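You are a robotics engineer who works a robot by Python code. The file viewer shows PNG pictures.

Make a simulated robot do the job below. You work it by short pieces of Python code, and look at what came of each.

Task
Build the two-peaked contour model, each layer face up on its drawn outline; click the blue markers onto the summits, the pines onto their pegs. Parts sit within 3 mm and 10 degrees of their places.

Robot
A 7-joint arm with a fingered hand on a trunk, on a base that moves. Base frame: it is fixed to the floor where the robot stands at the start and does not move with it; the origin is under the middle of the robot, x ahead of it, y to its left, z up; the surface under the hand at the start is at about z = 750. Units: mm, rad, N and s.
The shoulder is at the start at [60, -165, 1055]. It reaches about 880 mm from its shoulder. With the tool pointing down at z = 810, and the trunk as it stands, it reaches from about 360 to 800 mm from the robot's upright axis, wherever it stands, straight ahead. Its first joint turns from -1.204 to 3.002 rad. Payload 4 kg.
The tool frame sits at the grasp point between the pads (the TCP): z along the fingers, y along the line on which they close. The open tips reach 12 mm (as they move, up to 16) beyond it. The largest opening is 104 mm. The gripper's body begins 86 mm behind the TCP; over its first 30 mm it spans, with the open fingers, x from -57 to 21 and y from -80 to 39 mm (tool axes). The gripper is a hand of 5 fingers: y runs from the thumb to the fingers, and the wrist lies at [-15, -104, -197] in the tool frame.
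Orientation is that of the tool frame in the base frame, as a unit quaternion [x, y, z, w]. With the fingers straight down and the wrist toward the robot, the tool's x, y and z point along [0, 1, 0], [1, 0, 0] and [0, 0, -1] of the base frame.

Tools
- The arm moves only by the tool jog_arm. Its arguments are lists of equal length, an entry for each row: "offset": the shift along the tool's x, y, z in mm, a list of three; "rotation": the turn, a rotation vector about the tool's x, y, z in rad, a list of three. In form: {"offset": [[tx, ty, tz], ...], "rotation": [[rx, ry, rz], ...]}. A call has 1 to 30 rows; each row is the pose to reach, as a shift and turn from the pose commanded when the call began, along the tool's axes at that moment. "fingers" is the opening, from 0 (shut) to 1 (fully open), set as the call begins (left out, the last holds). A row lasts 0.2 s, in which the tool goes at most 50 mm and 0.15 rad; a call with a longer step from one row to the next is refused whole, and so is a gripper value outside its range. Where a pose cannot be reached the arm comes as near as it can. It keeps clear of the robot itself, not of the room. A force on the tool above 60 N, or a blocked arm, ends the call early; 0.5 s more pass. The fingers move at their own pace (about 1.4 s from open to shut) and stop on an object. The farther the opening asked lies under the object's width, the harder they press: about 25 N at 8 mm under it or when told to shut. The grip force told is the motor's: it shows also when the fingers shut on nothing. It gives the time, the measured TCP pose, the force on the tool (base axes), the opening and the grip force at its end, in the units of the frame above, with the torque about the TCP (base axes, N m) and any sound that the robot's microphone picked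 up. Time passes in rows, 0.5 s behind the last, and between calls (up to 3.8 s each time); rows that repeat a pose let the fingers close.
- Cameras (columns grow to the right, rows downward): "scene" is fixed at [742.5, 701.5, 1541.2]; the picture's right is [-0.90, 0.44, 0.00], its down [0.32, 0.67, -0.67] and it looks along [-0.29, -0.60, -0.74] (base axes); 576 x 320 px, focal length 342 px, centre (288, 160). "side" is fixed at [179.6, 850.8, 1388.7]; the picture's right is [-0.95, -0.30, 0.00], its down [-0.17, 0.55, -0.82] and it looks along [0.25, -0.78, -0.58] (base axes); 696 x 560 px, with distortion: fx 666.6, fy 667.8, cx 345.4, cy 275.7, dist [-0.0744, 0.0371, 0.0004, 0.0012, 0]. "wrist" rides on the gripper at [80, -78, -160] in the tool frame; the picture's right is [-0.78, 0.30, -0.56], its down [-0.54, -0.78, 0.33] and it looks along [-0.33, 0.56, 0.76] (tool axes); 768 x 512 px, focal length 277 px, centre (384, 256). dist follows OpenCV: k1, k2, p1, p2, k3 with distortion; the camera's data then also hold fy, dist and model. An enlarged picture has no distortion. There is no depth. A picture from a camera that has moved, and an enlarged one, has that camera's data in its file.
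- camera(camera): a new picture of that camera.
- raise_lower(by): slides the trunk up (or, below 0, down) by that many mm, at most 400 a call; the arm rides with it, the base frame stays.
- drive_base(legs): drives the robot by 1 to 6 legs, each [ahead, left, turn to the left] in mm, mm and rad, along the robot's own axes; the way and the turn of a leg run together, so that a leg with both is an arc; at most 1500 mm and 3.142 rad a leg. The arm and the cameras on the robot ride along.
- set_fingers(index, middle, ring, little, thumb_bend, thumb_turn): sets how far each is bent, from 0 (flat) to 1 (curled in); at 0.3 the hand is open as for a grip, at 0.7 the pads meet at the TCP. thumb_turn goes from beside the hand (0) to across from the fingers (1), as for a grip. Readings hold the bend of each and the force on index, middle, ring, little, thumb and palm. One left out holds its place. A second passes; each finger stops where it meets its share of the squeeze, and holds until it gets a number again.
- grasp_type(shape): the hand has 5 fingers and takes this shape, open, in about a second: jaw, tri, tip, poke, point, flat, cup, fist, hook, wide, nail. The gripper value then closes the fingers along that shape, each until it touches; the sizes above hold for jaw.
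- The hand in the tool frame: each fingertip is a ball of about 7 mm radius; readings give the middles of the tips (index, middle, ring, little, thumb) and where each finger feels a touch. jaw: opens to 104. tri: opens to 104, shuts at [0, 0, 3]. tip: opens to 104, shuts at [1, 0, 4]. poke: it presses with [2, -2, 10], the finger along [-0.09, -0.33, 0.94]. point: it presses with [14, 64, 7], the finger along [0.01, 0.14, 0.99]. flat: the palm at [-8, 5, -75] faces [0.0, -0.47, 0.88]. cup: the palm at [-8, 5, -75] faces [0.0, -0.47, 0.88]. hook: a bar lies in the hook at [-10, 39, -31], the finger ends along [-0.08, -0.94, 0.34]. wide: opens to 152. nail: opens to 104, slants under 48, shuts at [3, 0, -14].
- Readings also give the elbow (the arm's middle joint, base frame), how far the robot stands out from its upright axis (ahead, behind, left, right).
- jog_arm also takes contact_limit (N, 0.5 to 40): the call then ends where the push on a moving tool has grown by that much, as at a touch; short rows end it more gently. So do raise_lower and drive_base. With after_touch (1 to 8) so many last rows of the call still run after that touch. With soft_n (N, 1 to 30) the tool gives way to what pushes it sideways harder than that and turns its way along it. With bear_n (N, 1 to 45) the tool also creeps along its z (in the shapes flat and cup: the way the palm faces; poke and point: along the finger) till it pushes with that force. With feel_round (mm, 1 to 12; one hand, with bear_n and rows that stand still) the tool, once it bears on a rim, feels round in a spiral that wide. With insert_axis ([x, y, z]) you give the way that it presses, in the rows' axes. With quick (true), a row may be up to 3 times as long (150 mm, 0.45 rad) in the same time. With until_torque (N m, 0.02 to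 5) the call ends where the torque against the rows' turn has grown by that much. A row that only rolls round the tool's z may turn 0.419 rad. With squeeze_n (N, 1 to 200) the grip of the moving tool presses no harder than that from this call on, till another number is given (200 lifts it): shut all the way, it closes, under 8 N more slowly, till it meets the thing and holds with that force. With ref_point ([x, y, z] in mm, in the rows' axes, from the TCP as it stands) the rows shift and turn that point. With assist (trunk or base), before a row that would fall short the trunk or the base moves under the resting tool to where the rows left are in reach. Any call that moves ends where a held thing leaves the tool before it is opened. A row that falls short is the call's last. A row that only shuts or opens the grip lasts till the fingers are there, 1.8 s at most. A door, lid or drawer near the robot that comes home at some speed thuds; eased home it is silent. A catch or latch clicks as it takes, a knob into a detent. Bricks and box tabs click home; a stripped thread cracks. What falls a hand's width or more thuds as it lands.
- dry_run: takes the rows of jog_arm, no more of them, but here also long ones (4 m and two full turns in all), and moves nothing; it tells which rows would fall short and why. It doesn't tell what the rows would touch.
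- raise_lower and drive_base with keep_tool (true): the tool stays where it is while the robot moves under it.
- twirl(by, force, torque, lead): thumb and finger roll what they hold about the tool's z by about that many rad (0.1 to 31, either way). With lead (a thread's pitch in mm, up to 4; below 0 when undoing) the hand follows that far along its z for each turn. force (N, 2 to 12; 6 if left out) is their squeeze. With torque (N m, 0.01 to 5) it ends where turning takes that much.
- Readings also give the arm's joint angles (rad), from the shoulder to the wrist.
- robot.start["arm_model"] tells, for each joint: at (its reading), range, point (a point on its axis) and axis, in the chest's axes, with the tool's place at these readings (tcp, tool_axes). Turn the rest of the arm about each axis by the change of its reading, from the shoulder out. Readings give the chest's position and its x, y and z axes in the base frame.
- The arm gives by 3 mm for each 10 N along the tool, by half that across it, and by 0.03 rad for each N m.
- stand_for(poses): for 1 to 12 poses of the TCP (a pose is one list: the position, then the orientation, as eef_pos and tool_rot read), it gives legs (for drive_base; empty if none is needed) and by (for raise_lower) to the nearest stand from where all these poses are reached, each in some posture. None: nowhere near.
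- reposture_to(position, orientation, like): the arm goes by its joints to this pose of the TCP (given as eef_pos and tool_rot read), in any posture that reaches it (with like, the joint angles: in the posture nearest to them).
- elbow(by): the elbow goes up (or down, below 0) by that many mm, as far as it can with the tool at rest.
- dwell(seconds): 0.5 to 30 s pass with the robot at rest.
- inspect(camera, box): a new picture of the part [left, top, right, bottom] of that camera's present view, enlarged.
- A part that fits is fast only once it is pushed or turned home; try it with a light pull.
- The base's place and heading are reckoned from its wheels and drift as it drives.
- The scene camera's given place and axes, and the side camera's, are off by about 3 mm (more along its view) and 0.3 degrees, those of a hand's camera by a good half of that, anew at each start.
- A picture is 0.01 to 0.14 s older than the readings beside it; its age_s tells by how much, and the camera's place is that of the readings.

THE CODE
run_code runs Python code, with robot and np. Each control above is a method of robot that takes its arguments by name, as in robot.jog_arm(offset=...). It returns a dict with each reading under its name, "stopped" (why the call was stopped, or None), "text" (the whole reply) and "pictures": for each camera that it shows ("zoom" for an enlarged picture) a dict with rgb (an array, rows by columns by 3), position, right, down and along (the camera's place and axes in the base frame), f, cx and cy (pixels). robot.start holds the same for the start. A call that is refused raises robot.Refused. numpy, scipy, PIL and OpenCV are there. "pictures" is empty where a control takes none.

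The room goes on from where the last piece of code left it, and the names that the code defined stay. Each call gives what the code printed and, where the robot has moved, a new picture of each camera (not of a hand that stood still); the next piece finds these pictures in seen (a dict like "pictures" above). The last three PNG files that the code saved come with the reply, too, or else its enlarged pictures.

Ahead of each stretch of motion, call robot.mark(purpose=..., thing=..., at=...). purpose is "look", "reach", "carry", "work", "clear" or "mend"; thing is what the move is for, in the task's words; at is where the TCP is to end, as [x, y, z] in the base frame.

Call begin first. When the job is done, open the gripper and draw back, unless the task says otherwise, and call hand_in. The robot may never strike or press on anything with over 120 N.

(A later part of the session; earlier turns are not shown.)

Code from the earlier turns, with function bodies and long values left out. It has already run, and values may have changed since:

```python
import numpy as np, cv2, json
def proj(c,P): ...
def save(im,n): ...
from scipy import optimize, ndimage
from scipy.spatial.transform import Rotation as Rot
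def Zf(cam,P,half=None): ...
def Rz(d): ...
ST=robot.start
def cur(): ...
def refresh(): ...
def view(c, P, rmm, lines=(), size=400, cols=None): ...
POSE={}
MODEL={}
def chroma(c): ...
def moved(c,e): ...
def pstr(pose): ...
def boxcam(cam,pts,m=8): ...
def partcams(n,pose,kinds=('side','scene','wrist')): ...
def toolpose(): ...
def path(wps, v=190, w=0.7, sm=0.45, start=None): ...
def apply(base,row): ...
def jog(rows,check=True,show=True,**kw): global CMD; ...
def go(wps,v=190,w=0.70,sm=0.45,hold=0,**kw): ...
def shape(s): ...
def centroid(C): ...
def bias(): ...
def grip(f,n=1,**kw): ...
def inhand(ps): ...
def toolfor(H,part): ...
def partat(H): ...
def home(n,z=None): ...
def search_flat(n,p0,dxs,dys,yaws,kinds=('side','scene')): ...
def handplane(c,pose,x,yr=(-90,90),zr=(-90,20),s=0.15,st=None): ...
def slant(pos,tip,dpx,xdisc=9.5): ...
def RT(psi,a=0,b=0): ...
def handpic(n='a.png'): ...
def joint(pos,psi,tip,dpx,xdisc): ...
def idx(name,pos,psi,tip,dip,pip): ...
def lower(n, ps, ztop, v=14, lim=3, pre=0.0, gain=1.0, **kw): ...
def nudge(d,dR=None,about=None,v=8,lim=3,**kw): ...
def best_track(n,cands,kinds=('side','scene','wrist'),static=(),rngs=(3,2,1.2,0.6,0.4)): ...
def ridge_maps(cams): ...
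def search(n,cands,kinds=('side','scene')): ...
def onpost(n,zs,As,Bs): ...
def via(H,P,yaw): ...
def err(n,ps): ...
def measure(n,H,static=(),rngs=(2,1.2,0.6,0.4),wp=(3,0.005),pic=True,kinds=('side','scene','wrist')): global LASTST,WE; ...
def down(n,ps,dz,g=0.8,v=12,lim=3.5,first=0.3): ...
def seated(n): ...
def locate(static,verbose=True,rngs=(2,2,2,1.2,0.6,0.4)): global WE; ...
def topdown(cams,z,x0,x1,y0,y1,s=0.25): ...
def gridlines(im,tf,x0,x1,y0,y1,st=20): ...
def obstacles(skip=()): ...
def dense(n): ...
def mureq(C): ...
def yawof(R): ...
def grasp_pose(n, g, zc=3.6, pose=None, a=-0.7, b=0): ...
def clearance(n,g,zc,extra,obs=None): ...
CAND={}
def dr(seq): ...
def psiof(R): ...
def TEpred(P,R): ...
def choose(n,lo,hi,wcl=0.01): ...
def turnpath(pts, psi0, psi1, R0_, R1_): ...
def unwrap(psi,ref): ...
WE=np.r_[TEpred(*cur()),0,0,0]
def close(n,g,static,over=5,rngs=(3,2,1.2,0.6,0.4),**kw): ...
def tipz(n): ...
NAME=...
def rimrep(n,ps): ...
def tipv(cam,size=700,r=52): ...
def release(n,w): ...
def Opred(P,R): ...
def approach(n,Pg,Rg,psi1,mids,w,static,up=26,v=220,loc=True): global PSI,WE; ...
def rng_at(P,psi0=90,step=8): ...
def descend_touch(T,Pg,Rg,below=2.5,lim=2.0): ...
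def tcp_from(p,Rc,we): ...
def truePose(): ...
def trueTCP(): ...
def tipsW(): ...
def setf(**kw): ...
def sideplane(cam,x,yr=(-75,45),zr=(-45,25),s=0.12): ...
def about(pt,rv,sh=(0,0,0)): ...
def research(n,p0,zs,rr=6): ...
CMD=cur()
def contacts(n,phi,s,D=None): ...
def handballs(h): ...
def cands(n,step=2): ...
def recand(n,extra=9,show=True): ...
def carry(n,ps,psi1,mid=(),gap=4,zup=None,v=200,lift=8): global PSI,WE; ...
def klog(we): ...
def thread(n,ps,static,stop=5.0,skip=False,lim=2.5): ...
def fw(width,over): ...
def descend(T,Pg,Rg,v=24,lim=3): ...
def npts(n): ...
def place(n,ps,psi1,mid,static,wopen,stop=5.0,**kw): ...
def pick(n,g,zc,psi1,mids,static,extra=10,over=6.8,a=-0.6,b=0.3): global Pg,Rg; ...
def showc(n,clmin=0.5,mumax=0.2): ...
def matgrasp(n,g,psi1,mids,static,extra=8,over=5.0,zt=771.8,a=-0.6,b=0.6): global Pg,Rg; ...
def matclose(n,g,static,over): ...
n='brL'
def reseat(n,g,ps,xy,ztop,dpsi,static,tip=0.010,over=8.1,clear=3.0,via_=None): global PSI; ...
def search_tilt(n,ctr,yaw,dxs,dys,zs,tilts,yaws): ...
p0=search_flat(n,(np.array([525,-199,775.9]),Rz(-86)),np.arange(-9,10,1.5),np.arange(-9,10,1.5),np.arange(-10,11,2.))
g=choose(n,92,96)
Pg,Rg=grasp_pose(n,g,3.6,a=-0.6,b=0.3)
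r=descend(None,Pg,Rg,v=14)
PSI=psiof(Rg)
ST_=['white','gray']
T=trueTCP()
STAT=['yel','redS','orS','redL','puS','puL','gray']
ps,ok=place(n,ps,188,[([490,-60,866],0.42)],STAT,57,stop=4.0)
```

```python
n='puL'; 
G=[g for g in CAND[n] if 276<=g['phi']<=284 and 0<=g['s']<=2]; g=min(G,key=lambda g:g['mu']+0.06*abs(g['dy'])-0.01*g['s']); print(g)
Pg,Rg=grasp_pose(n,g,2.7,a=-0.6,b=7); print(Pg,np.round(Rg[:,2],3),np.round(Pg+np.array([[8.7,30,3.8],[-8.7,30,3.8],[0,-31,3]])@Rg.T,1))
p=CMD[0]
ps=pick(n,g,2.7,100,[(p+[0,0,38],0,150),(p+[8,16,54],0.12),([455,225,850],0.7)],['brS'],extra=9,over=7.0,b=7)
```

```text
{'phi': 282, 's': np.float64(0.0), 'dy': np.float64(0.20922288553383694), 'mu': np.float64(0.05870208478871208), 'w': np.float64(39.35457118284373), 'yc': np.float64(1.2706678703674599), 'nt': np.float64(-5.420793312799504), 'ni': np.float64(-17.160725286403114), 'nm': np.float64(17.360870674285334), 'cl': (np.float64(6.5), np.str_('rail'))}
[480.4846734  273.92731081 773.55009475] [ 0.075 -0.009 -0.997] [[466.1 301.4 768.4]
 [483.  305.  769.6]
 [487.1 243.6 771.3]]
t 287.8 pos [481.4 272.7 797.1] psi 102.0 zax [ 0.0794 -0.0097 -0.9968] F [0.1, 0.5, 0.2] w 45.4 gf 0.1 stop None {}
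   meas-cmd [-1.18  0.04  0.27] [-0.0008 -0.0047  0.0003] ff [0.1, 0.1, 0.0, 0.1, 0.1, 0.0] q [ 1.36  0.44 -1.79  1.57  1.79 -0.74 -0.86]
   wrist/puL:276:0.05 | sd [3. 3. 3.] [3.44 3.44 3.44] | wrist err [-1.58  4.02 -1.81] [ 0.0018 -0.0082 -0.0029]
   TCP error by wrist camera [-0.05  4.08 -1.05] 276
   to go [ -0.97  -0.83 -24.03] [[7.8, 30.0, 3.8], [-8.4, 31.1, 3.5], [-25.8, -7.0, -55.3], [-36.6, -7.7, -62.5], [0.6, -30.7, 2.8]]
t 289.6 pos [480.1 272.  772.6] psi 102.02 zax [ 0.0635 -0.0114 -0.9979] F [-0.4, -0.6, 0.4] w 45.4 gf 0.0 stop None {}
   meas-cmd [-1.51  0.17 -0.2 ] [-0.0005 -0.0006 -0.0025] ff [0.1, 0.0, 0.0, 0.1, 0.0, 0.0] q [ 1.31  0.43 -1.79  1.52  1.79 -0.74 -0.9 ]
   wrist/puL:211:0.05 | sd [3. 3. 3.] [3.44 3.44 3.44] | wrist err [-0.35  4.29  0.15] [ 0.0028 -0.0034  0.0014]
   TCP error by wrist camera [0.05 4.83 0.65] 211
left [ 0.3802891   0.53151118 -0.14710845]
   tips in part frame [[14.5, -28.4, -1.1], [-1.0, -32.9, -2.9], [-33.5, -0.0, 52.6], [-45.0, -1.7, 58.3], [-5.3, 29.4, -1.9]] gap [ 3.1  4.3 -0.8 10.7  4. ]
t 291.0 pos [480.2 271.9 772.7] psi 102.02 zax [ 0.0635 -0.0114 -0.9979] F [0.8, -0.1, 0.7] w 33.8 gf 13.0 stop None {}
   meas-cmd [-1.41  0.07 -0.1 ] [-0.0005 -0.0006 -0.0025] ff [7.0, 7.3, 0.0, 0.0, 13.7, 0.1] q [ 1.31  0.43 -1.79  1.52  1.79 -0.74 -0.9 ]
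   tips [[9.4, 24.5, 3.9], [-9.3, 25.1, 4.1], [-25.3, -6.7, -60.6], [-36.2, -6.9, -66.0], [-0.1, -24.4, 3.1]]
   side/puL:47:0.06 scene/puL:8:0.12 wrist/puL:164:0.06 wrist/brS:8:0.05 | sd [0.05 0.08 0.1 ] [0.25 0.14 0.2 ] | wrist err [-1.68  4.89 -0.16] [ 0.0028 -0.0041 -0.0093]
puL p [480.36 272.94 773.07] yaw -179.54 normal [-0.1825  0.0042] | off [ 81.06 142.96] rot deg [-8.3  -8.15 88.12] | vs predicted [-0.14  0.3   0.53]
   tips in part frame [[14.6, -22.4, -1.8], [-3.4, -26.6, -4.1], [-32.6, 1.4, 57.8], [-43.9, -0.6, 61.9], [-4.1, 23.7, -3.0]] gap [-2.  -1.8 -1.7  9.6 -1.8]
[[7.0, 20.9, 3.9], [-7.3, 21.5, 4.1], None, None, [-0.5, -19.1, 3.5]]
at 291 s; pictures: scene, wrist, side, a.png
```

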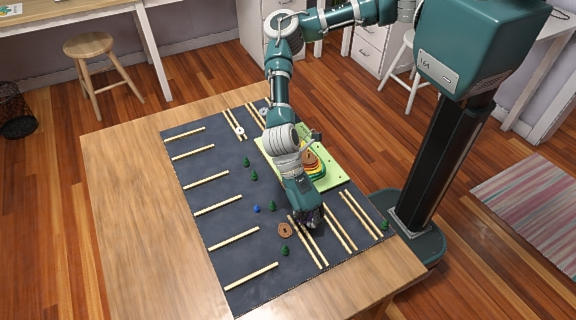

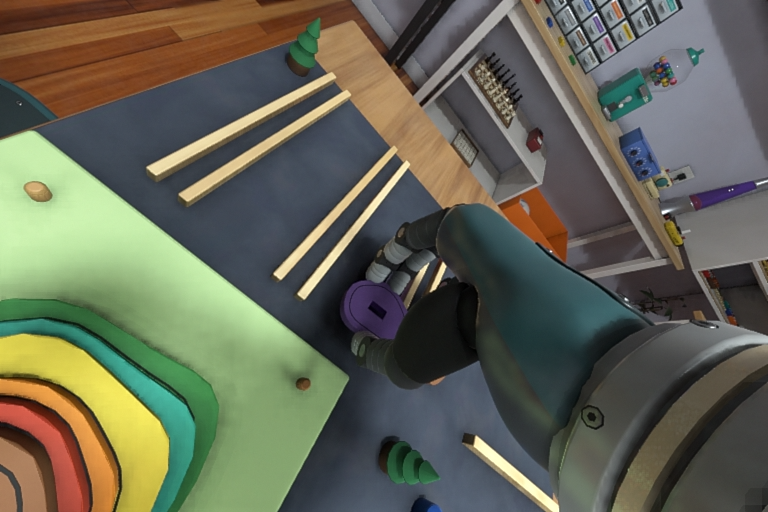

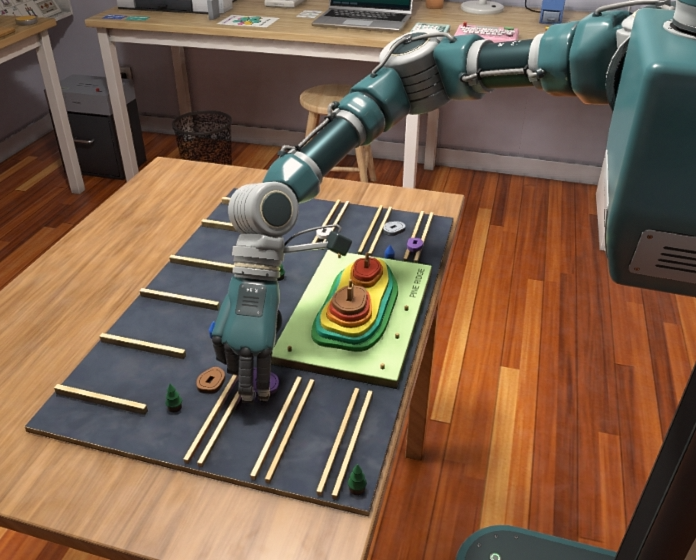

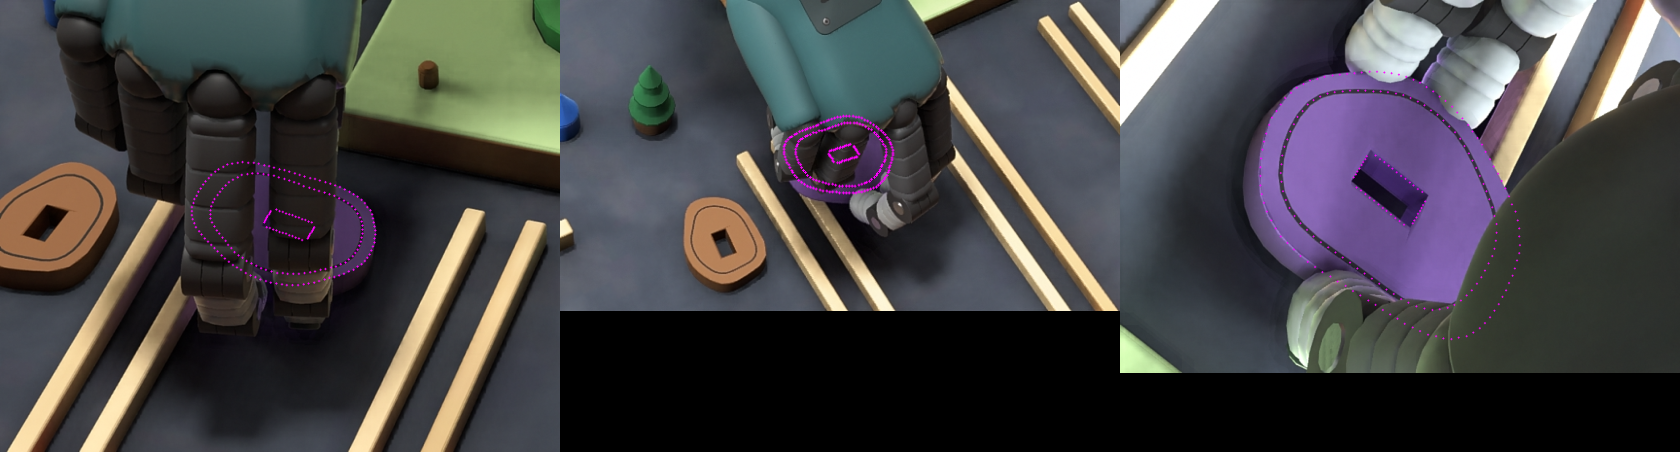

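```python
STAT=['yel','redL','brL','redS','brS','puS']
ps,ok=place(n,ps,14,[([455,225,862],0.45)],STAT,50,stop=4.5)
```

```text
t 294.8 pos [402.1 128.4 867.3] psi 12.86 zax [-0.0043  0.1132 -0.9936] F [-0.3, 0.3, 0.5] w 35.0 gf 12.8 stop None {}
   meas-cmd [-1.19 -0.06  0.12] [-0.002  -0.0021 -0.0038] ff [6.2, 5.6, 0.0, 0.1, 10.5, 0.1] q [ 1.32  0.99 -1.75  2.43  0.52 -1.18  1.47]
   side/puL:120:0.03 scene/puL:63:0.05 wrist/puL:405:0.04 wrist/yel:182:0.11 wrist/redL:115:0.21 wrist/brL:201:0.03 wrist/redS:252:0.13 wrist/brS:182:0.10 | sd [0.02 0.02 0.02] [0.04 0.05 0.08] | wrist err [-0.71  0.48 -0.82] [-0.0006 -0.0033 -0.0004]
puL p [400.69 129.22 867.02] yaw 91.35 normal [-0.0097 -0.0125] | off [ 0.01 -0.63] rot deg [ 0.72 -0.55 -0.69] | vs predicted [-0.59 -0.8  -1.15]
   tips in part frame [[14.8, -22.7, -0.7], [-3.2, -26.6, -1.7], [-32.3, -0.4, 64.4], [-43.4, -3.5, 68.9], [-4.1, 23.7, -2.2]] gap [-1.7 -1.8 -2.   9.2 -1.9]
t 296.5 pos [402.9 129.6 856.2] psi 13.79 zax [-0.0142  0.105  -0.9944] F [-0.6, 0.2, 0.2] w 35.3 gf 12.0 stop None {}
   meas-cmd [-0.47  0.38  1.07] [ 0.0025 -0.0036  0.0003] ff [6.3, 5.8, 0.0, 0.0, 10.8, 0.1] q [ 1.3   0.98 -1.76  2.4   0.51 -1.16  1.46]
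    [[5.6, 20.7, 2.5], [-7.2, 20.9, 3.8], None, None, [0.0, -18.9, 3.1]]
   side/puL:116:0.05 scene/puL:65:0.07 wrist/puL:403:0.04 wrist/yel:174:0.12 wrist/redL:140:0.20 wrist/brL:106:0.05 wrist/redS:270:0.10 wrist/brS:178:0.10 | sd [0.02 0.02 0.02] [0.04 0.06 0.09] | wrist err [0.41 1.18 0.4 ] [-0.0006 -0.0016  0.0003]
puL p [401.42 129.92 855.33] yaw 91.81 normal [ 0.0011 -0.0068] | off [0.65 0.02] rot deg [ 0.39  0.07 -0.23] | vs predicted [ 0.66 -0.03  0.35]
t 299.0 pos [401.4 129.4 835.8] psi 13.64 zax [-0.0161  0.0991 -0.9949] F [0.3, -0.2, -0.8] w 35.3 gf 12.2 stop None {}
   meas-cmd [-1.45  0.15 -0.38] [ 0.002  -0.0004 -0.0056] ff [6.1, 6.0, 0.0, 0.0, 10.8, 0.0] q [ 1.25  0.96 -1.79  2.37  0.44 -1.14  1.48]
    [[5.4, 19.9, 3.9], [-6.8, 20.9, 4.4], None, None, [-0.8, -18.8, 2.3]]
   side/puL:89:0.05 scene/puL:47:0.08 wrist/puL:281:0.03 wrist/yel:160:0.12 wrist/redL:127:0.12 wrist/brL:24:0.33 wrist/redS:299:0.10 wrist/brS:182:0.10 | sd [0.03 0.02 0.03] [0.05 0.06 0.09] | wrist err [-0.39  0.67 -0.56] [ 0.0012 -0.0024  0.0007]
puL p [400.64 130.19 835.59] yaw 92.97 normal [ 0.004  -0.0059] | off [-0.15  0.29] rot deg [0.34 0.23 0.93] | vs predicted [-0.25  0.25 -0.8 ]
   tips in part frame [[14.9, -22.2, -0.9], [-2.9, -26.2, -3.0], [-31.2, 0.2, 64.8], [-42.3, -2.7, 69.4], [-4.8, 23.7, -2.3]] gap [-2.  -2.2 -3.   8.1 -1.7]
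t 300.6 pos [401.4 129.  835.5] psi 13.64 zax [-0.0161  0.0991 -0.9949] F [0.1, 0.5, 0.0] w 48.4 gf 0.1 stop None {}
   meas-cmd [-1.45 -0.25 -0.68] [ 0.002  -0.0004 -0.0056] ff [0.1, 0.0, 0.0, 0.0, 0.0, 0.1] q [ 1.25  0.96 -1.79  2.37  0.44 -1.14  1.48]
   tips [[9.4, 31.3, 3.9], [-9.4, 31.7, 4.1], [-24.8, -6.6, -58.0], [-37.2, -7.4, -64.4], [0.0, -33.1, 3.5]]
   side/puL:106:0.03 scene/puL:52:0.06 | sd [0.03 0.06 0.05] [0.05 0.1  0.23] | wrist err [0. 0. 0.] [0. 0. 0.]
seated? puL dz -0.18 off [0.23 0.24] rot [0.   0.09 1.23]
at 301 s; pictures: scene, wrist, side, b.png, a.png, c.png
```

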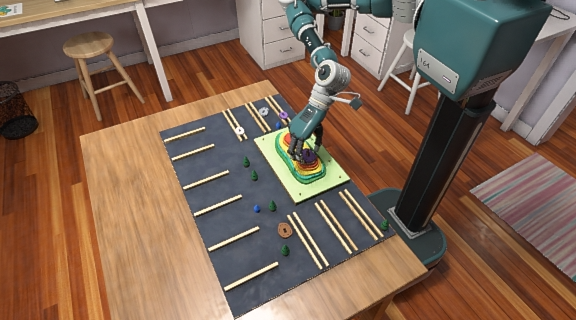

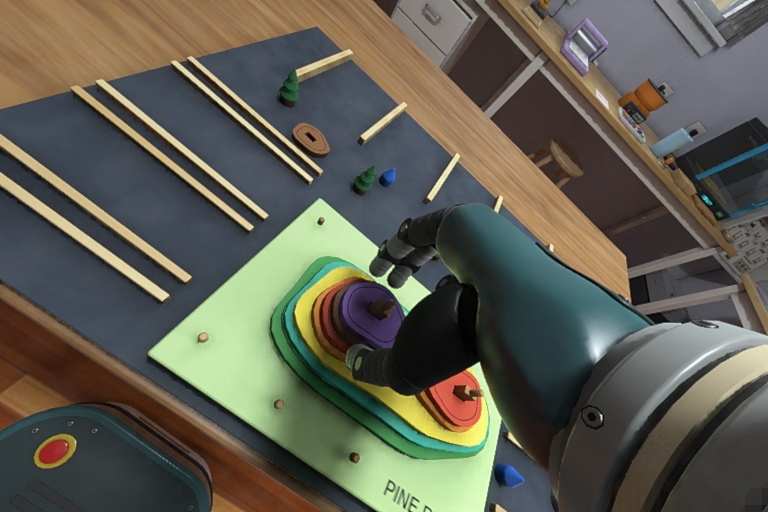

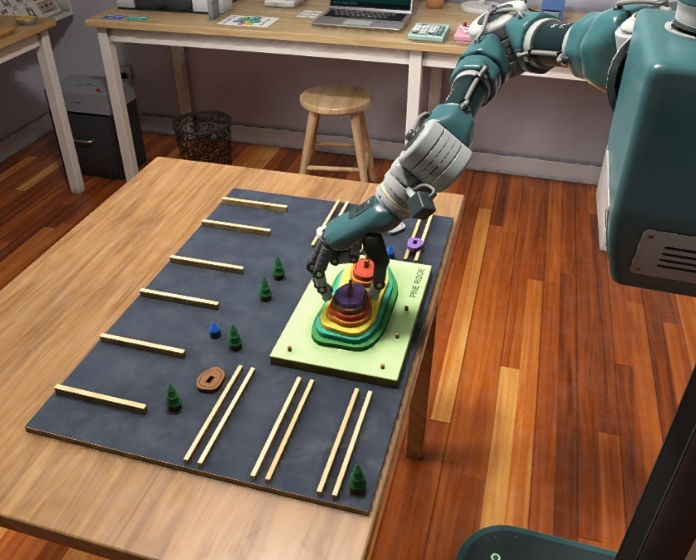

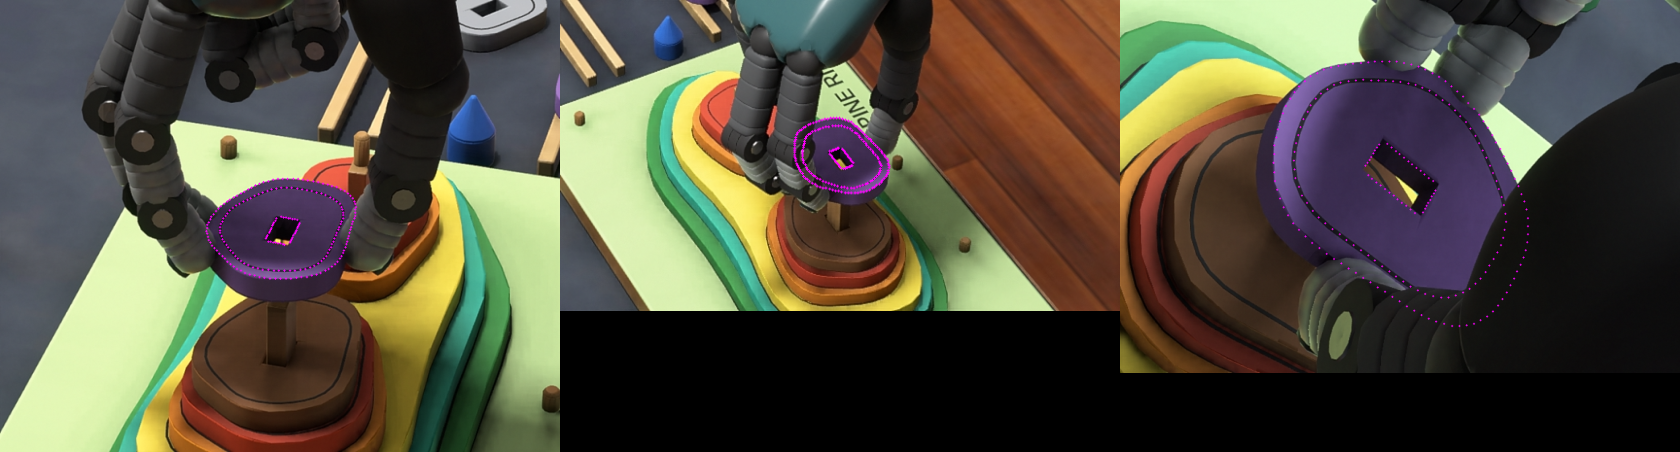

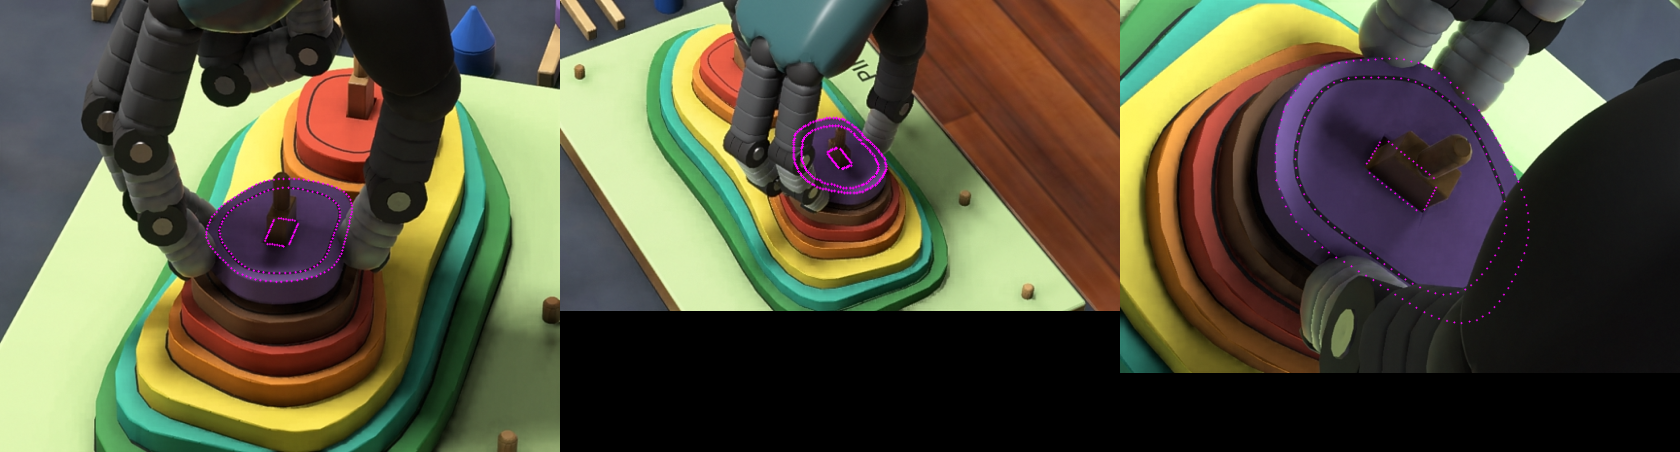

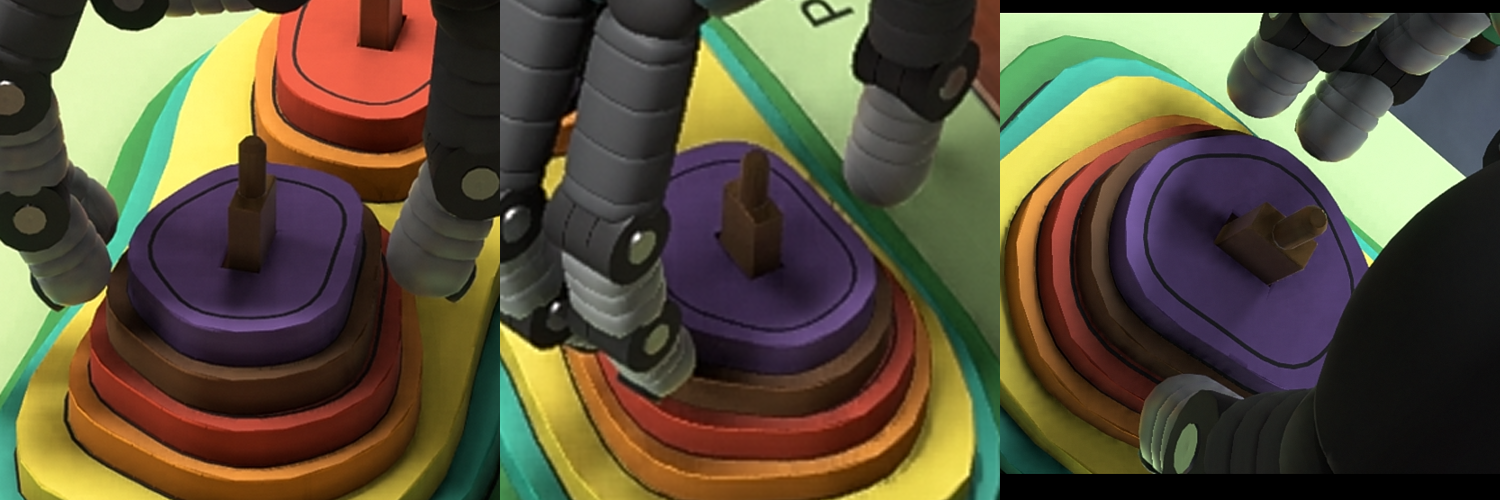

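```python
n='brS'; recand(n,7,False); g=choose(n,8,14); p=CMD[0]
Pg,Rg=grasp_pose(n,g,0,a=-1.0,b=1.2); Pg=Pg+(g['w']/2+7+2.5-7.5+0.6)*Rg[:,1]; Pg[2]=771.8; print(Pg,psiof(Rg))
T=approach(n,Pg,Rg,-80,[(p+[0,0,30],0,150),(p+[12,14,44],0.1),([490,215,862],0.6)],48,[n],up=26,loc=False)
robot.jog_arm  # (no move)
setf(index=0.70,middle=0.70,thumb_bend=0.37)
locate([n,'green','teal','yel','puL'],rngs=(3,3,2,2,1.2,0.6,0.4)); print(Pg-trueTCP()); rimrep(n,POSE[n]); save(tipv('wrist',600,70),'a.png')
```

```text
brS {'phi': 14.0, 's': 2.0, 'dy': 0.38, 'mu': 0.03, 'w': 41.23, 'yc': 3.02, 'nt': 1.2, 'ni': -28.84, 'nm': 26.41, 'cl': (np.float64(12.7), np.str_('rail'))}
[550.59088872 262.01931074 771.8       ] -79.71858596952941
t 304.2 pos [550.6 258.4 795.6] psi -79.57 zax [ 0.0257 -0.0177 -0.9995] F [-0.7, -0.6, -0.7] w 47.1 gf 0.0 stop None {}
   meas-cmd [-0.33 -0.53 -0.66] [-0.0044 -0.002   0.0026] ff [0.1, 0.0, 0.1, 0.1, 0.0, 0.1] q [ 1.26 -0.08 -1.67  1.08  0.95 -1.92  2.57]
   to go [ -1.88  -0.18 -24.84] [[8.8, 29.4, 4.0], [-8.4, 30.0, 4.6], [-24.9, -6.6, -54.7], [-36.1, -9.5, -62.2], [0.2, -31.5, 2.5]]
t 305.5 pos [550.6 258.3 795.7] psi -79.46 zax [ 0.0257 -0.0177 -0.9995] F [-0.5, -0.6, -0.6] w 44.2 gf 0.1 stop None {}
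   bend [0.69, 0.7, 0.95, 0.96, 0.38, 1.0] tips [[5.3, 8.7, 4.2], [-11.5, 8.5, 4.2], [-24.9, -6.6, -54.7], [-36.1, -9.5, -62.2], [-3.0, -51.5, 3.1]] ff [0.1, 0.0, 0.0, 0.1, 0.0, 0.1] touch None
   wrist/brS:163:0.07 wrist/green:38:0.05 wrist/teal:4:0.18 wrist/yel:55:0.11 | sd [3. 3. 3.] [3.44 3.44 3.44] | wrist err [-4.83 -0.61  1.42] [-0.0027 -0.0046  0.0011]
   TCP error by wrist camera [-3.98 -1.11  1.39] 260
[  0.61089238   1.47494669 -25.80707696]
   tips in part frame [[34.6, 11.2, 25.9], [38.6, -5.1, 25.4], [26.2, -23.7, 83.5], [26.0, -35.5, 90.7], [-21.7, -11.7, 25.2]] gap [ 4.1  7.3  7.2 17.3 -1. ]
at 306 s; pictures: scene, wrist, side, a.png
```

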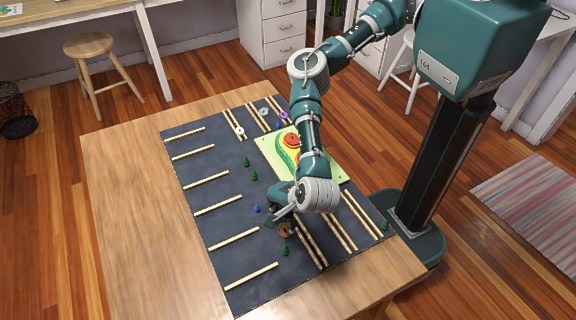

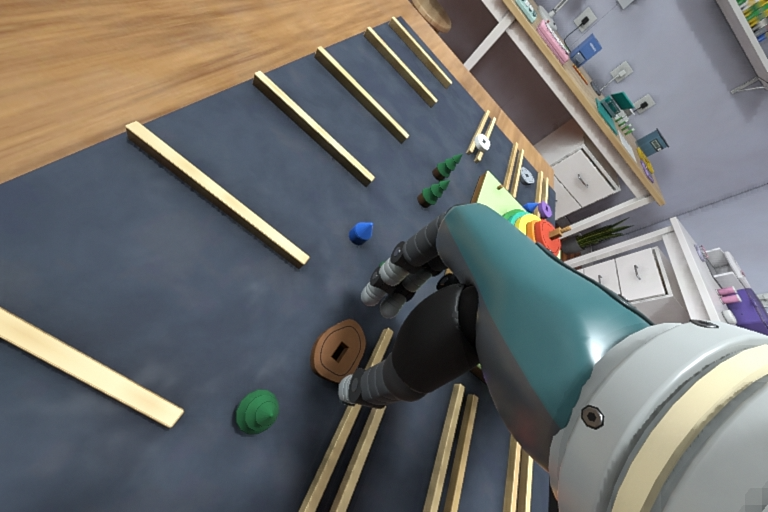

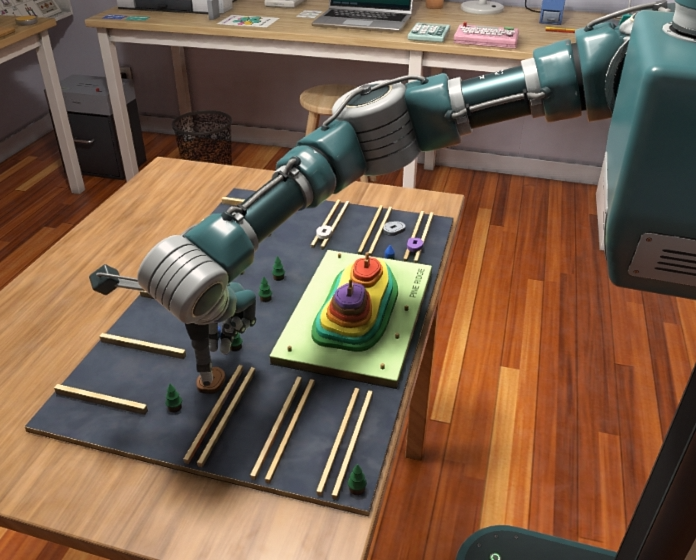

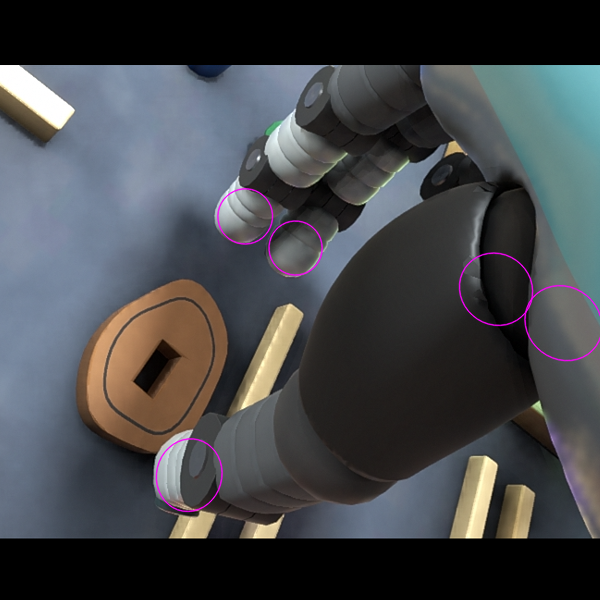

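```python
def asym_pose(n,g,F,a=-1.0,b=1.2,zt=771.8):
    F=np.array(F); P,R=grasp_pose(n,g,0,a=a,b=b)
    xm=(F[0,0]+F[1,0]+2*F[4,0])/4; ym=(F[:2,1].mean()+F[4,1])/2
    P=P-xm*R[:,0]+(-0.6-ym-0.5)*R[:,1]; P[2]=zt; return P,R
Pg,Rg=asym_pose(n,g,ST['fingertips']); ST_=['green','yel']
T_,R_=truePose(); Rc=Rg@R_.T@CMD[1]; d=Pg-T_; p=CMD[0]; print(d)
r=go([(p+d*[1,1,0.4],Rc,24),(p+d+[0,0,2.5],Rc,24),(p+d,Rc,8)],sm=0.3,hold=2,contact_limit=5,squeeze_n=8); print(r['bend'],r['fingertips'],r.get('touch'),r.get('mean force'))
ps=measure(n,inhand(POSE[n]),static=ST_); rimrep(n,ps); print('left',Pg-trueTCP()); T_,R_=truePose(); print(np.degrees([-R_[2,1],R_[2,0]]))
```

```text
[  3.09973869   4.83912171 -25.80707696]
t 308.3 pos [552.8 263.8 771.3] psi -80.02 zax [ 0.0206 -0.0062 -0.9998] F [1.1, -0.1, 1.6] w 42.9 gf 0.8 stop None {}
   meas-cmd [-1.23  0.03  0.85] [ 0.0004 -0.0046 -0.0003] ff [0.3, 1.2, 0.0, 0.0, 0.1, 0.0] q [ 1.22 -0.12 -1.68  0.99  0.93 -1.87  2.55]
[0.7, 0.7, 0.95, 0.96, 0.38, 1.0] [[5.9, 6.2, 4.2], [-12.1, 7.5, 4.2], [-24.9, -6.6, -54.7], [-36.1, -9.5, -62.2], [-3.0, -51.5, 3.1]] [[9.7, 8.3, 12.7], [-8.3, 5.2, 12.8], None, None, None] [-0.06, -0.43, 1.2]
   side/brS:80:0.06 scene/brS:70:0.09 wrist/brS:149:0.06 wrist/yel:58:0.04 wrist/green:43:0.06 | sd [0.02 0.04 0.05] [0.09 0.17 0.16] | wrist err [-4.37 -0.42 -0.22] [-0.0028 -0.0034  0.0016]
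brS p [547.86 288.23 767.86] yaw -94.03 normal [-0.001   0.0019] | off [143.66 254.94] rot deg [-9.0000e-02  1.6000e-01  1.7393e+02] | vs predicted [-0.11  0.1  -0.03]
   tips in part frame [[26.4, 13.1, 0.1], [32.1, -4.0, -0.2], [21.3, -21.1, 58.3], [21.1, -32.9, 65.5], [-27.4, -9.6, 0.5]] gap [-1.4  0.7  2.4 13.1  3.7]
left [ 0.99429294 -0.66307094 -0.24802543]
[-0.6472197   1.16984853]
at 308 s; pictures: scene, wrist, side, a.png
```

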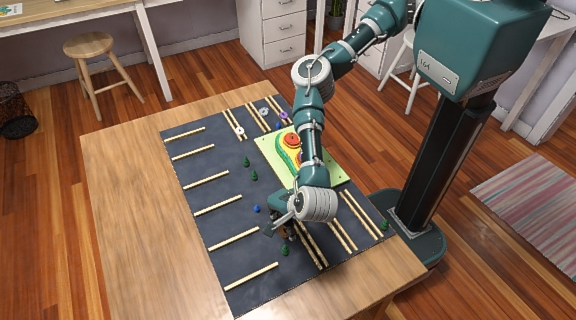

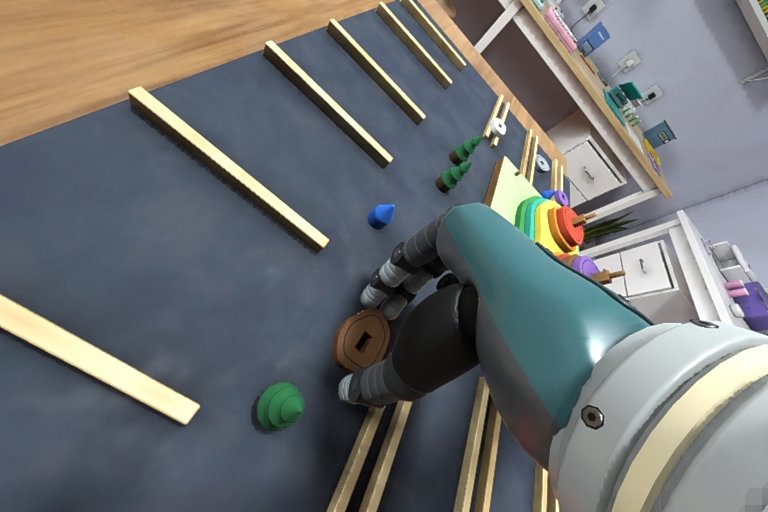

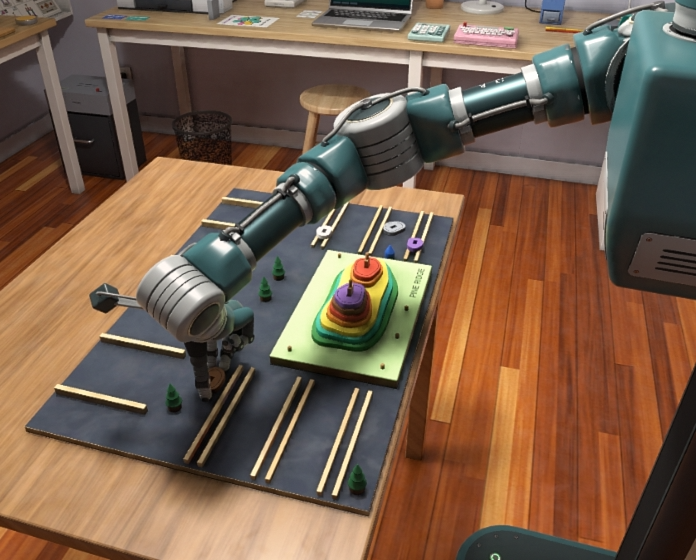

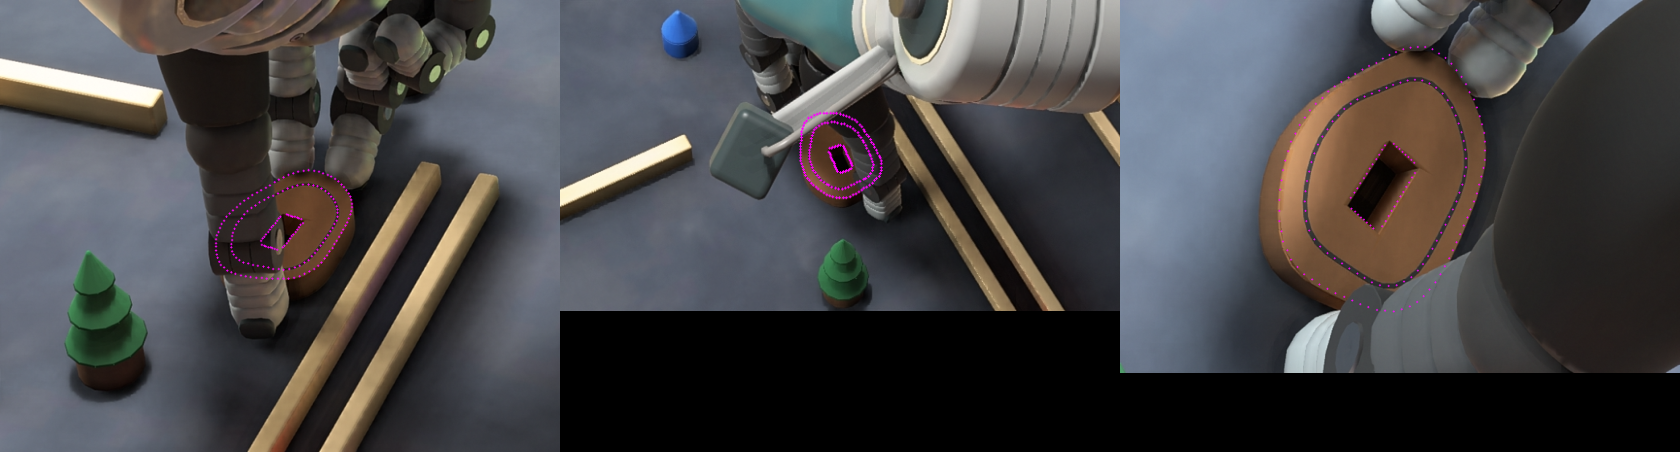

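```python
setf(thumb_bend=0.435)
row=about([0,7,12],[-0.008,0,0],[0,0,0.3]); r=jog(np.array([row*0.5,row,row])); print(r['bend'],r['fingertips'],r.get('touch'),r.get('mean force'))
ps=measure(n,inhand(research(n,POSE[n],[767.9],3)),static=ST_,rngs=(3,2,1.2,0.6,0.4)); rimrep(n,ps)
```

```text
t 309.5 pos [555.1 264.8 771.6] psi -80.02 zax [ 0.0206 -0.0062 -0.9998] F [-0.7, 0.6, 2.8] w 38.4 gf 3.4 stop None {}
   bend [0.69, 0.69, 0.95, 0.96, 0.36, 1.0] tips [[5.9, 6.2, 4.2], [-11.0, 8.4, 4.3], [-24.9, -6.6, -54.7], [-36.1, -9.5, -62.2], [-3.1, -45.0, 4.0]] ff [2.7, 1.5, 0.0, 0.0, 2.3, 0.1] touch [[5.6, 4.3, 7.7], [-8.7, 4.6, 8.3], None, None, [-2.6, -39.2, 4.4]]
t 310.1 pos [555.1 264.5 771.5] psi -80.02 zax [ 0.0153 -0.0147 -0.9998] F [0.7, 2.0, 3.8] w 38.1 gf 4.0 stop None {}
   meas-cmd [1.08 0.64 1.41] [-0.0002  0.0021 -0.0003] ff [3.3, 1.3, 0.0, 0.0, 3.3, 0.0] q [ 1.22 -0.12 -1.68  0.98  0.93 -1.87  2.55]
[0.69, 0.69, 0.95, 0.96, 0.35, 1.0] [[5.9, 6.2, 4.2], [-11.0, 8.4, 4.3], [-24.9, -6.6, -54.7], [-36.1, -9.5, -62.2], [-3.1, -45.0, 4.0]] [[5.7, 5.2, 8.5], [-7.9, 3.7, 8.0], None, None, [-1.8, -42.5, 6.3]] None
   side/brS:73:0.05 scene/brS:62:0.08 wrist/brS:143:0.06 wrist/yel:49:0.07 wrist/green:40:0.09 | sd [0.03 0.05 0.05] [0.11 0.19 0.18] | wrist err [-3.33 -0.05 -0.58] [-0.0022 -0.0026  0.0009]
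brS p [548.35 286.39 767.8 ] yaw -94.09 normal [-0.0038  0.0055] | off [144.18 253.06] rot deg [ -0.35   0.46 173.86] | vs predicted [ 0.39 -0.25 -0.1 ]
   tips in part frame [[24.4, 12.2, 0.1], [30.6, -3.6, -0.2], [19.1, -21.7, 58.4], [18.9, -33.4, 65.7], [-23.1, -9.0, -0.4]] gap [-3.4 -0.8  1.9 12.9 -0.6]
at 310 s; pictures: scene, wrist, side, a.png
```

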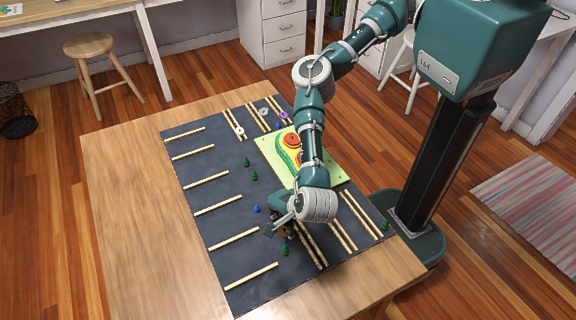

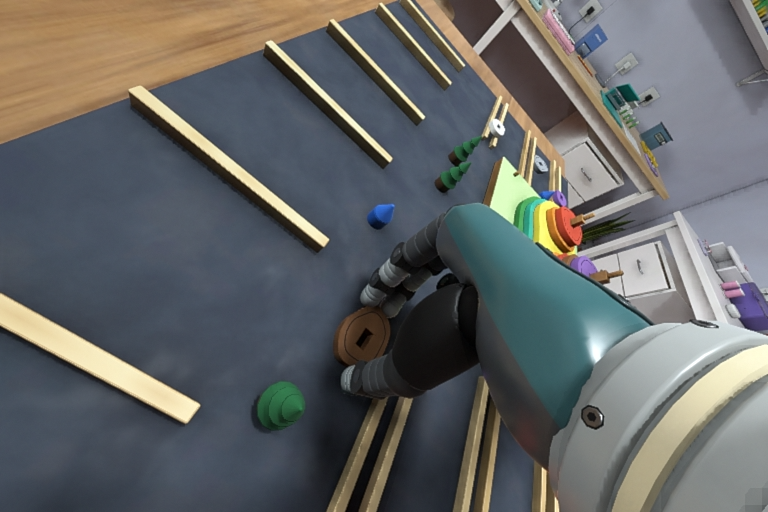

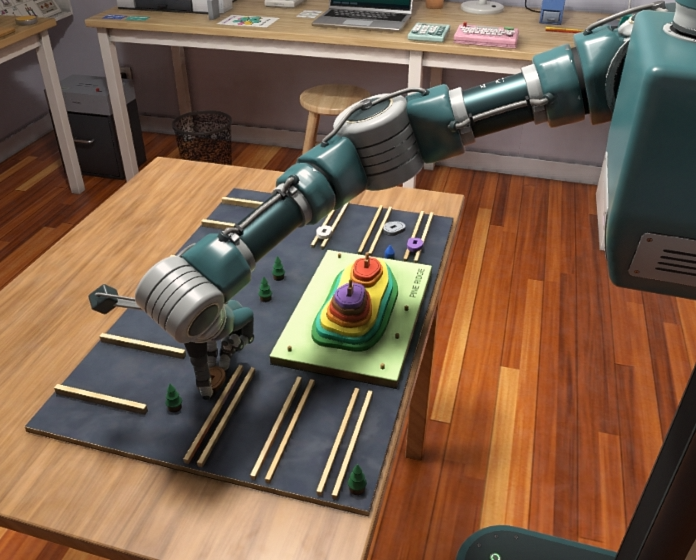

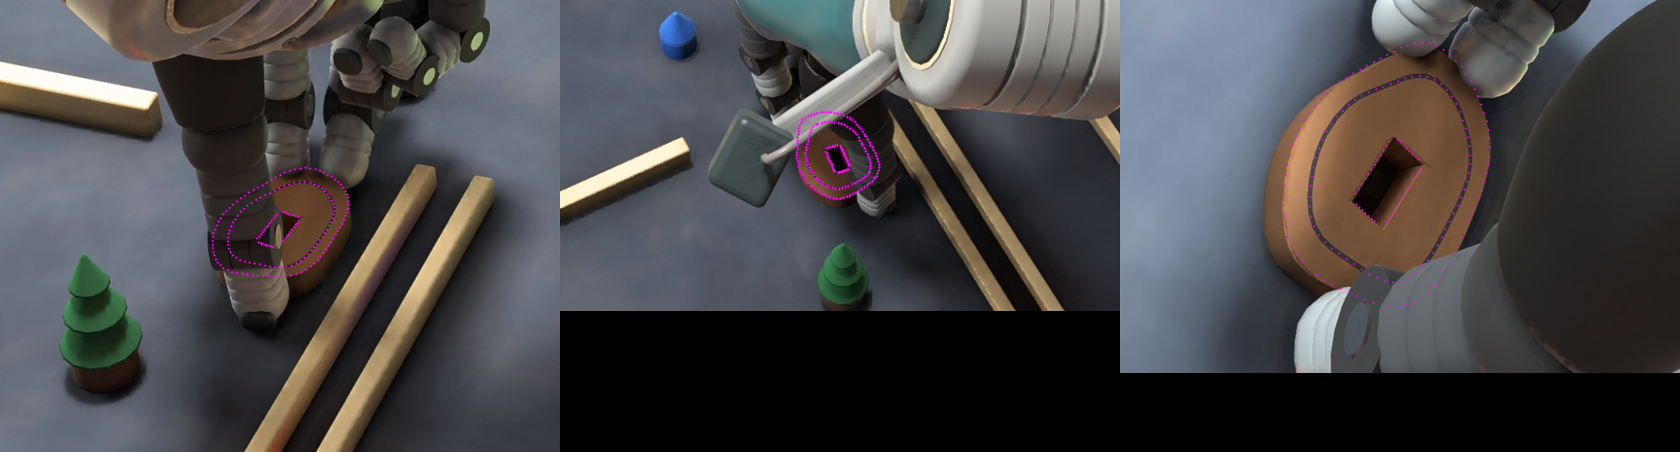

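```python
def reseat2(n,ps,xy,ztop,dpsi,static,clear=3.2,depth=4.2):
    global PSI
    H=inhand(ps); p,R=CMD; y0=yawof(ps[1]); zt=ztop+8+clear
    robot.mark(purpose='carry',thing=NAME[n],at=(home(n)[0]).tolist())
    def at(f,z):
        Q=Rz(dpsi*f); c=ps[0][:2]*(1-f)+np.array(xy)*f; return np.r_[c,z]+Q@(p-ps[0]),Q@R
    zs=zt-0.9
    r=go([(p+[0,0,4],R,15),(*at(0,zs+1.5),70),(*at(0.5,zs+1),130),(*at(1,zs),130)],sm=0.3); PSI+=dpsi; print(r['bend'],r['fingertips'][:2],r['fingertips'][4],r.get('touch'))
    t=r.get('touch') or [None]*5
    if r['stopped'] or r['finger forces'][4]<0.6 or any(k is not None and k[2]>7.5 for k in t):
        print('check hold'); return None
    r=go([(*at(1,zs-clear-depth),16)],sm=0.3); print(r.get('touch'))
    p0=partat(H); ps=measure(n,inhand(research(n,p0,[ztop+8],4.5)),static=static,rngs=(3,2,1.2,0.6,0.4)); rimrep(n,ps); return ps
ps=reseat2(n,ps,(509.6,300),767.9,62,['green','yel'])
```

```text
t 312.5 pos [540.1 284.1 781.1] psi -38.82 zax [ 0.0214 -0.003  -0.9998] F [1.2, 0.4, -0.4] w 38.8 gf 0.1 stop stopped in row 10: the held thing left the tool; the commanded pose is now the measured one {}
   meas-cmd [0. 0. 0.] [0. 0. 0.] ff [0.1, 0.0, 0.1, 0.1, 0.1, 0.1] q [ 1.27  0.04 -1.78  1.42  0.74 -1.67  2.17]
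[0.68, 0.66, 0.95, 0.96, 0.42, 1.0] [[5.6, 8.9, 5.1], [-11.0, 10.7, 4.4]] [-3.5, -45.5, 3.0] None
check hold
at 313 s; pictures: scene, wrist, side
```

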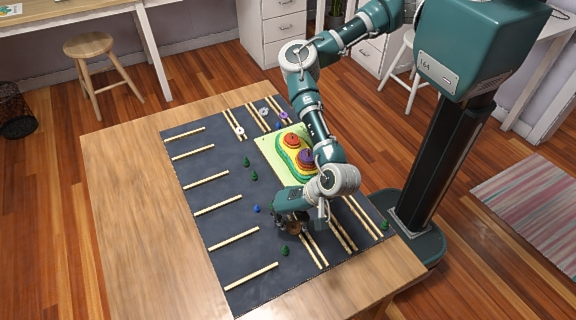

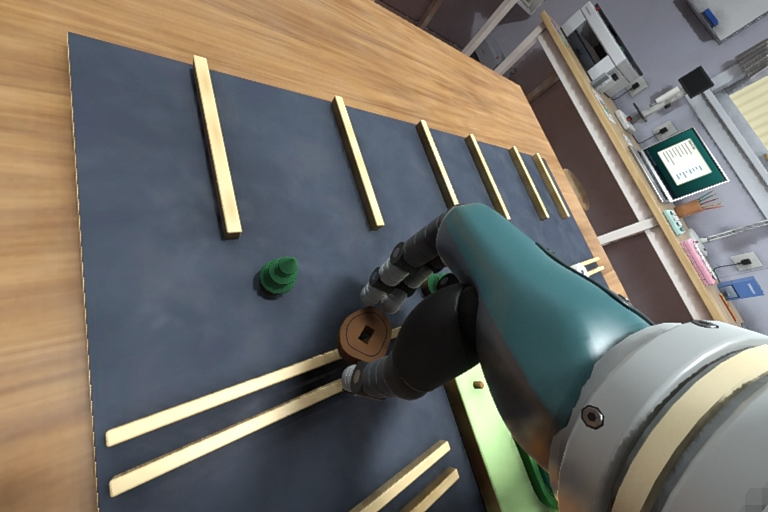

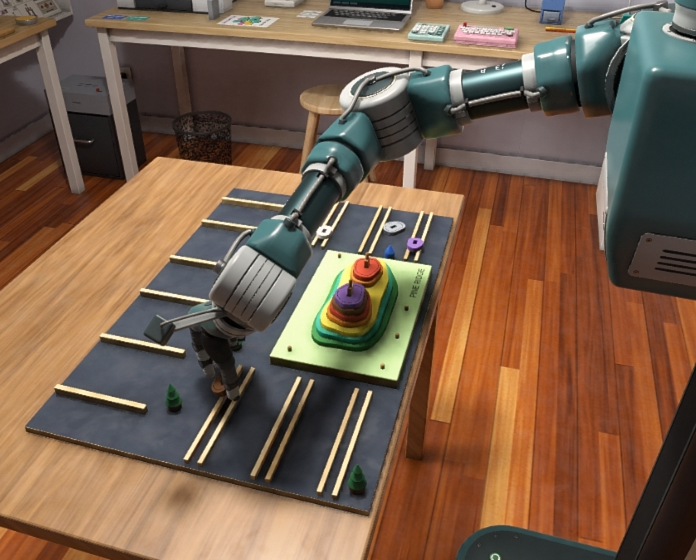

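```python
PSI=psiof(CMD[1]); refresh(); print(ST['text'])
def search_w(n,C):
    p0=C[len(C)//2]; P=MODEL[n]['P'][MODEL[n]['T']==0]
    cams=[boxcam(k,p0[0]+MODEL[n]['P']@p0[1].T,22) for k in('scene','wrist')]; cams[1]=('wrist',moved(cams[1][1],WE)); maps=ridge_maps(cams); sc=[]
    maps[1]=cv2.GaussianBlur(maps[1],(0,0),5)*2
    for p,R in C:
        Q=p+P@R.T; s=0
        for (_,c),m in zip(cams,maps):
            uv=proj(c,Q); s+=ndimage.map_coordinates(m,[uv[:,1],uv[:,0]],order=1).mean()
        sc.append(s)
    return C[int(np.argmax(sc))]
WE=np.r_[TEpred(*cur()),0,0,0]
ctr=np.array([526,294,774.])
save(np.hstack([view(Zf('side',ctr),ctr,45,size=500),view(Zf('scene',ctr),ctr,45,size=500),view(moved(Zf('wrist',ctr,90),WE),ctr,45,size=500)]),'c.png')
C=[(np.array([ctr[0]+dx,ctr[1]+dy,z]),Rot.from_rotvec(np.radians([0,t,0])).as_matrix()@Rz(a)) for dx in np.arange(-9,10,2.) for dy in np.arange(-9,10,2.) for z,t in((775.9,0),(774.5,12),(774,18),(773.5,24),(773,30),(771,18),(771,24)) for a in np.arange(-80,-35,5.)]
p0=search_w(n,C); print(pstr(p0))
ps=measure(n,inhand(p0),static=['green','yel'],rngs=(3,3,2,1.2,0.6,0.4)); rimrep(n,ps)
```

```text
time_s: 312.5
eef_pos: [540.1, 284.1, 781.1]
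tool_rot: [0.902, 0.432, 0.009, 0.006]
force: [1.2, 0.4, -0.4]
torque: [-0.01, 0.02, -0.02]
width: 38.8
gripper_force: 0.1
shape: fingers
bend: [0.68, 0.66, 0.95, 0.96, 0.42, 1.0]
finger forces: [0.1, 0.0, 0.1, 0.1, 0.1, 0.1]
fingertips: [[5.6, 8.9, 5.1], [-11.0, 10.7, 4.4], [-24.9, -6.6, -54.7], [-36.1, -9.5, -62.2], [-3.5, -45.5, 3.0]]
joint angles: [1.271, 0.044, -1.78, 1.421, 0.735, -1.674, 2.169]
elbow: [384.5, 34.3, 1066.3]
joints allow a turn about the tool's z of: [1.571, -1.745]
trunk travel left (down, up): [-664.0, 246.0]
robot x, y, heading: [-1.5, 200.7, -0.004]
stands out: [581.0, 240.0, 240.0, 240.0]
chest position: [2.2, 195.3, 1168.5]
chest axes: [[1.0, -0.0012, -0.0031], [0.0012, 1.0, 0.0002], [0.0031, -0.0002, 1.0]]
stopped in row 10: the held thing left the tool; the commanded pose is now the measured one
p [523. 291. 771.] yaw -52.53 normal [0.4067 0.    ]
   side/brS:77:0.09 scene/brS:110:0.10 wrist/brS:151:0.07 wrist/green:3:0.07 | sd [0.02 0.04 0.05] [0.14 0.19 0.25] | wrist err [ 0.64 -0.52 -1.51] [-0.0014  0.0032  0.0002]
brS p [524.91 294.2  775.08] yaw -55.96 normal [0.4074 0.0195] | off [117.44 260.76] rot deg [ -30.88    7.95 -142.91] | vs predicted [1.91 3.2  4.08]
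   tips in part frame [[21.2, 10.8, 11.2], [27.5, -4.2, 7.8], [1.3, -41.1, 51.8], [0.1, -54.6, 54.6], [-27.1, -8.8, -6.9]] gap [-6.4 -3.6 17.7 31.1  3.3]
at 313 s; pictures: c.png, a.png
```

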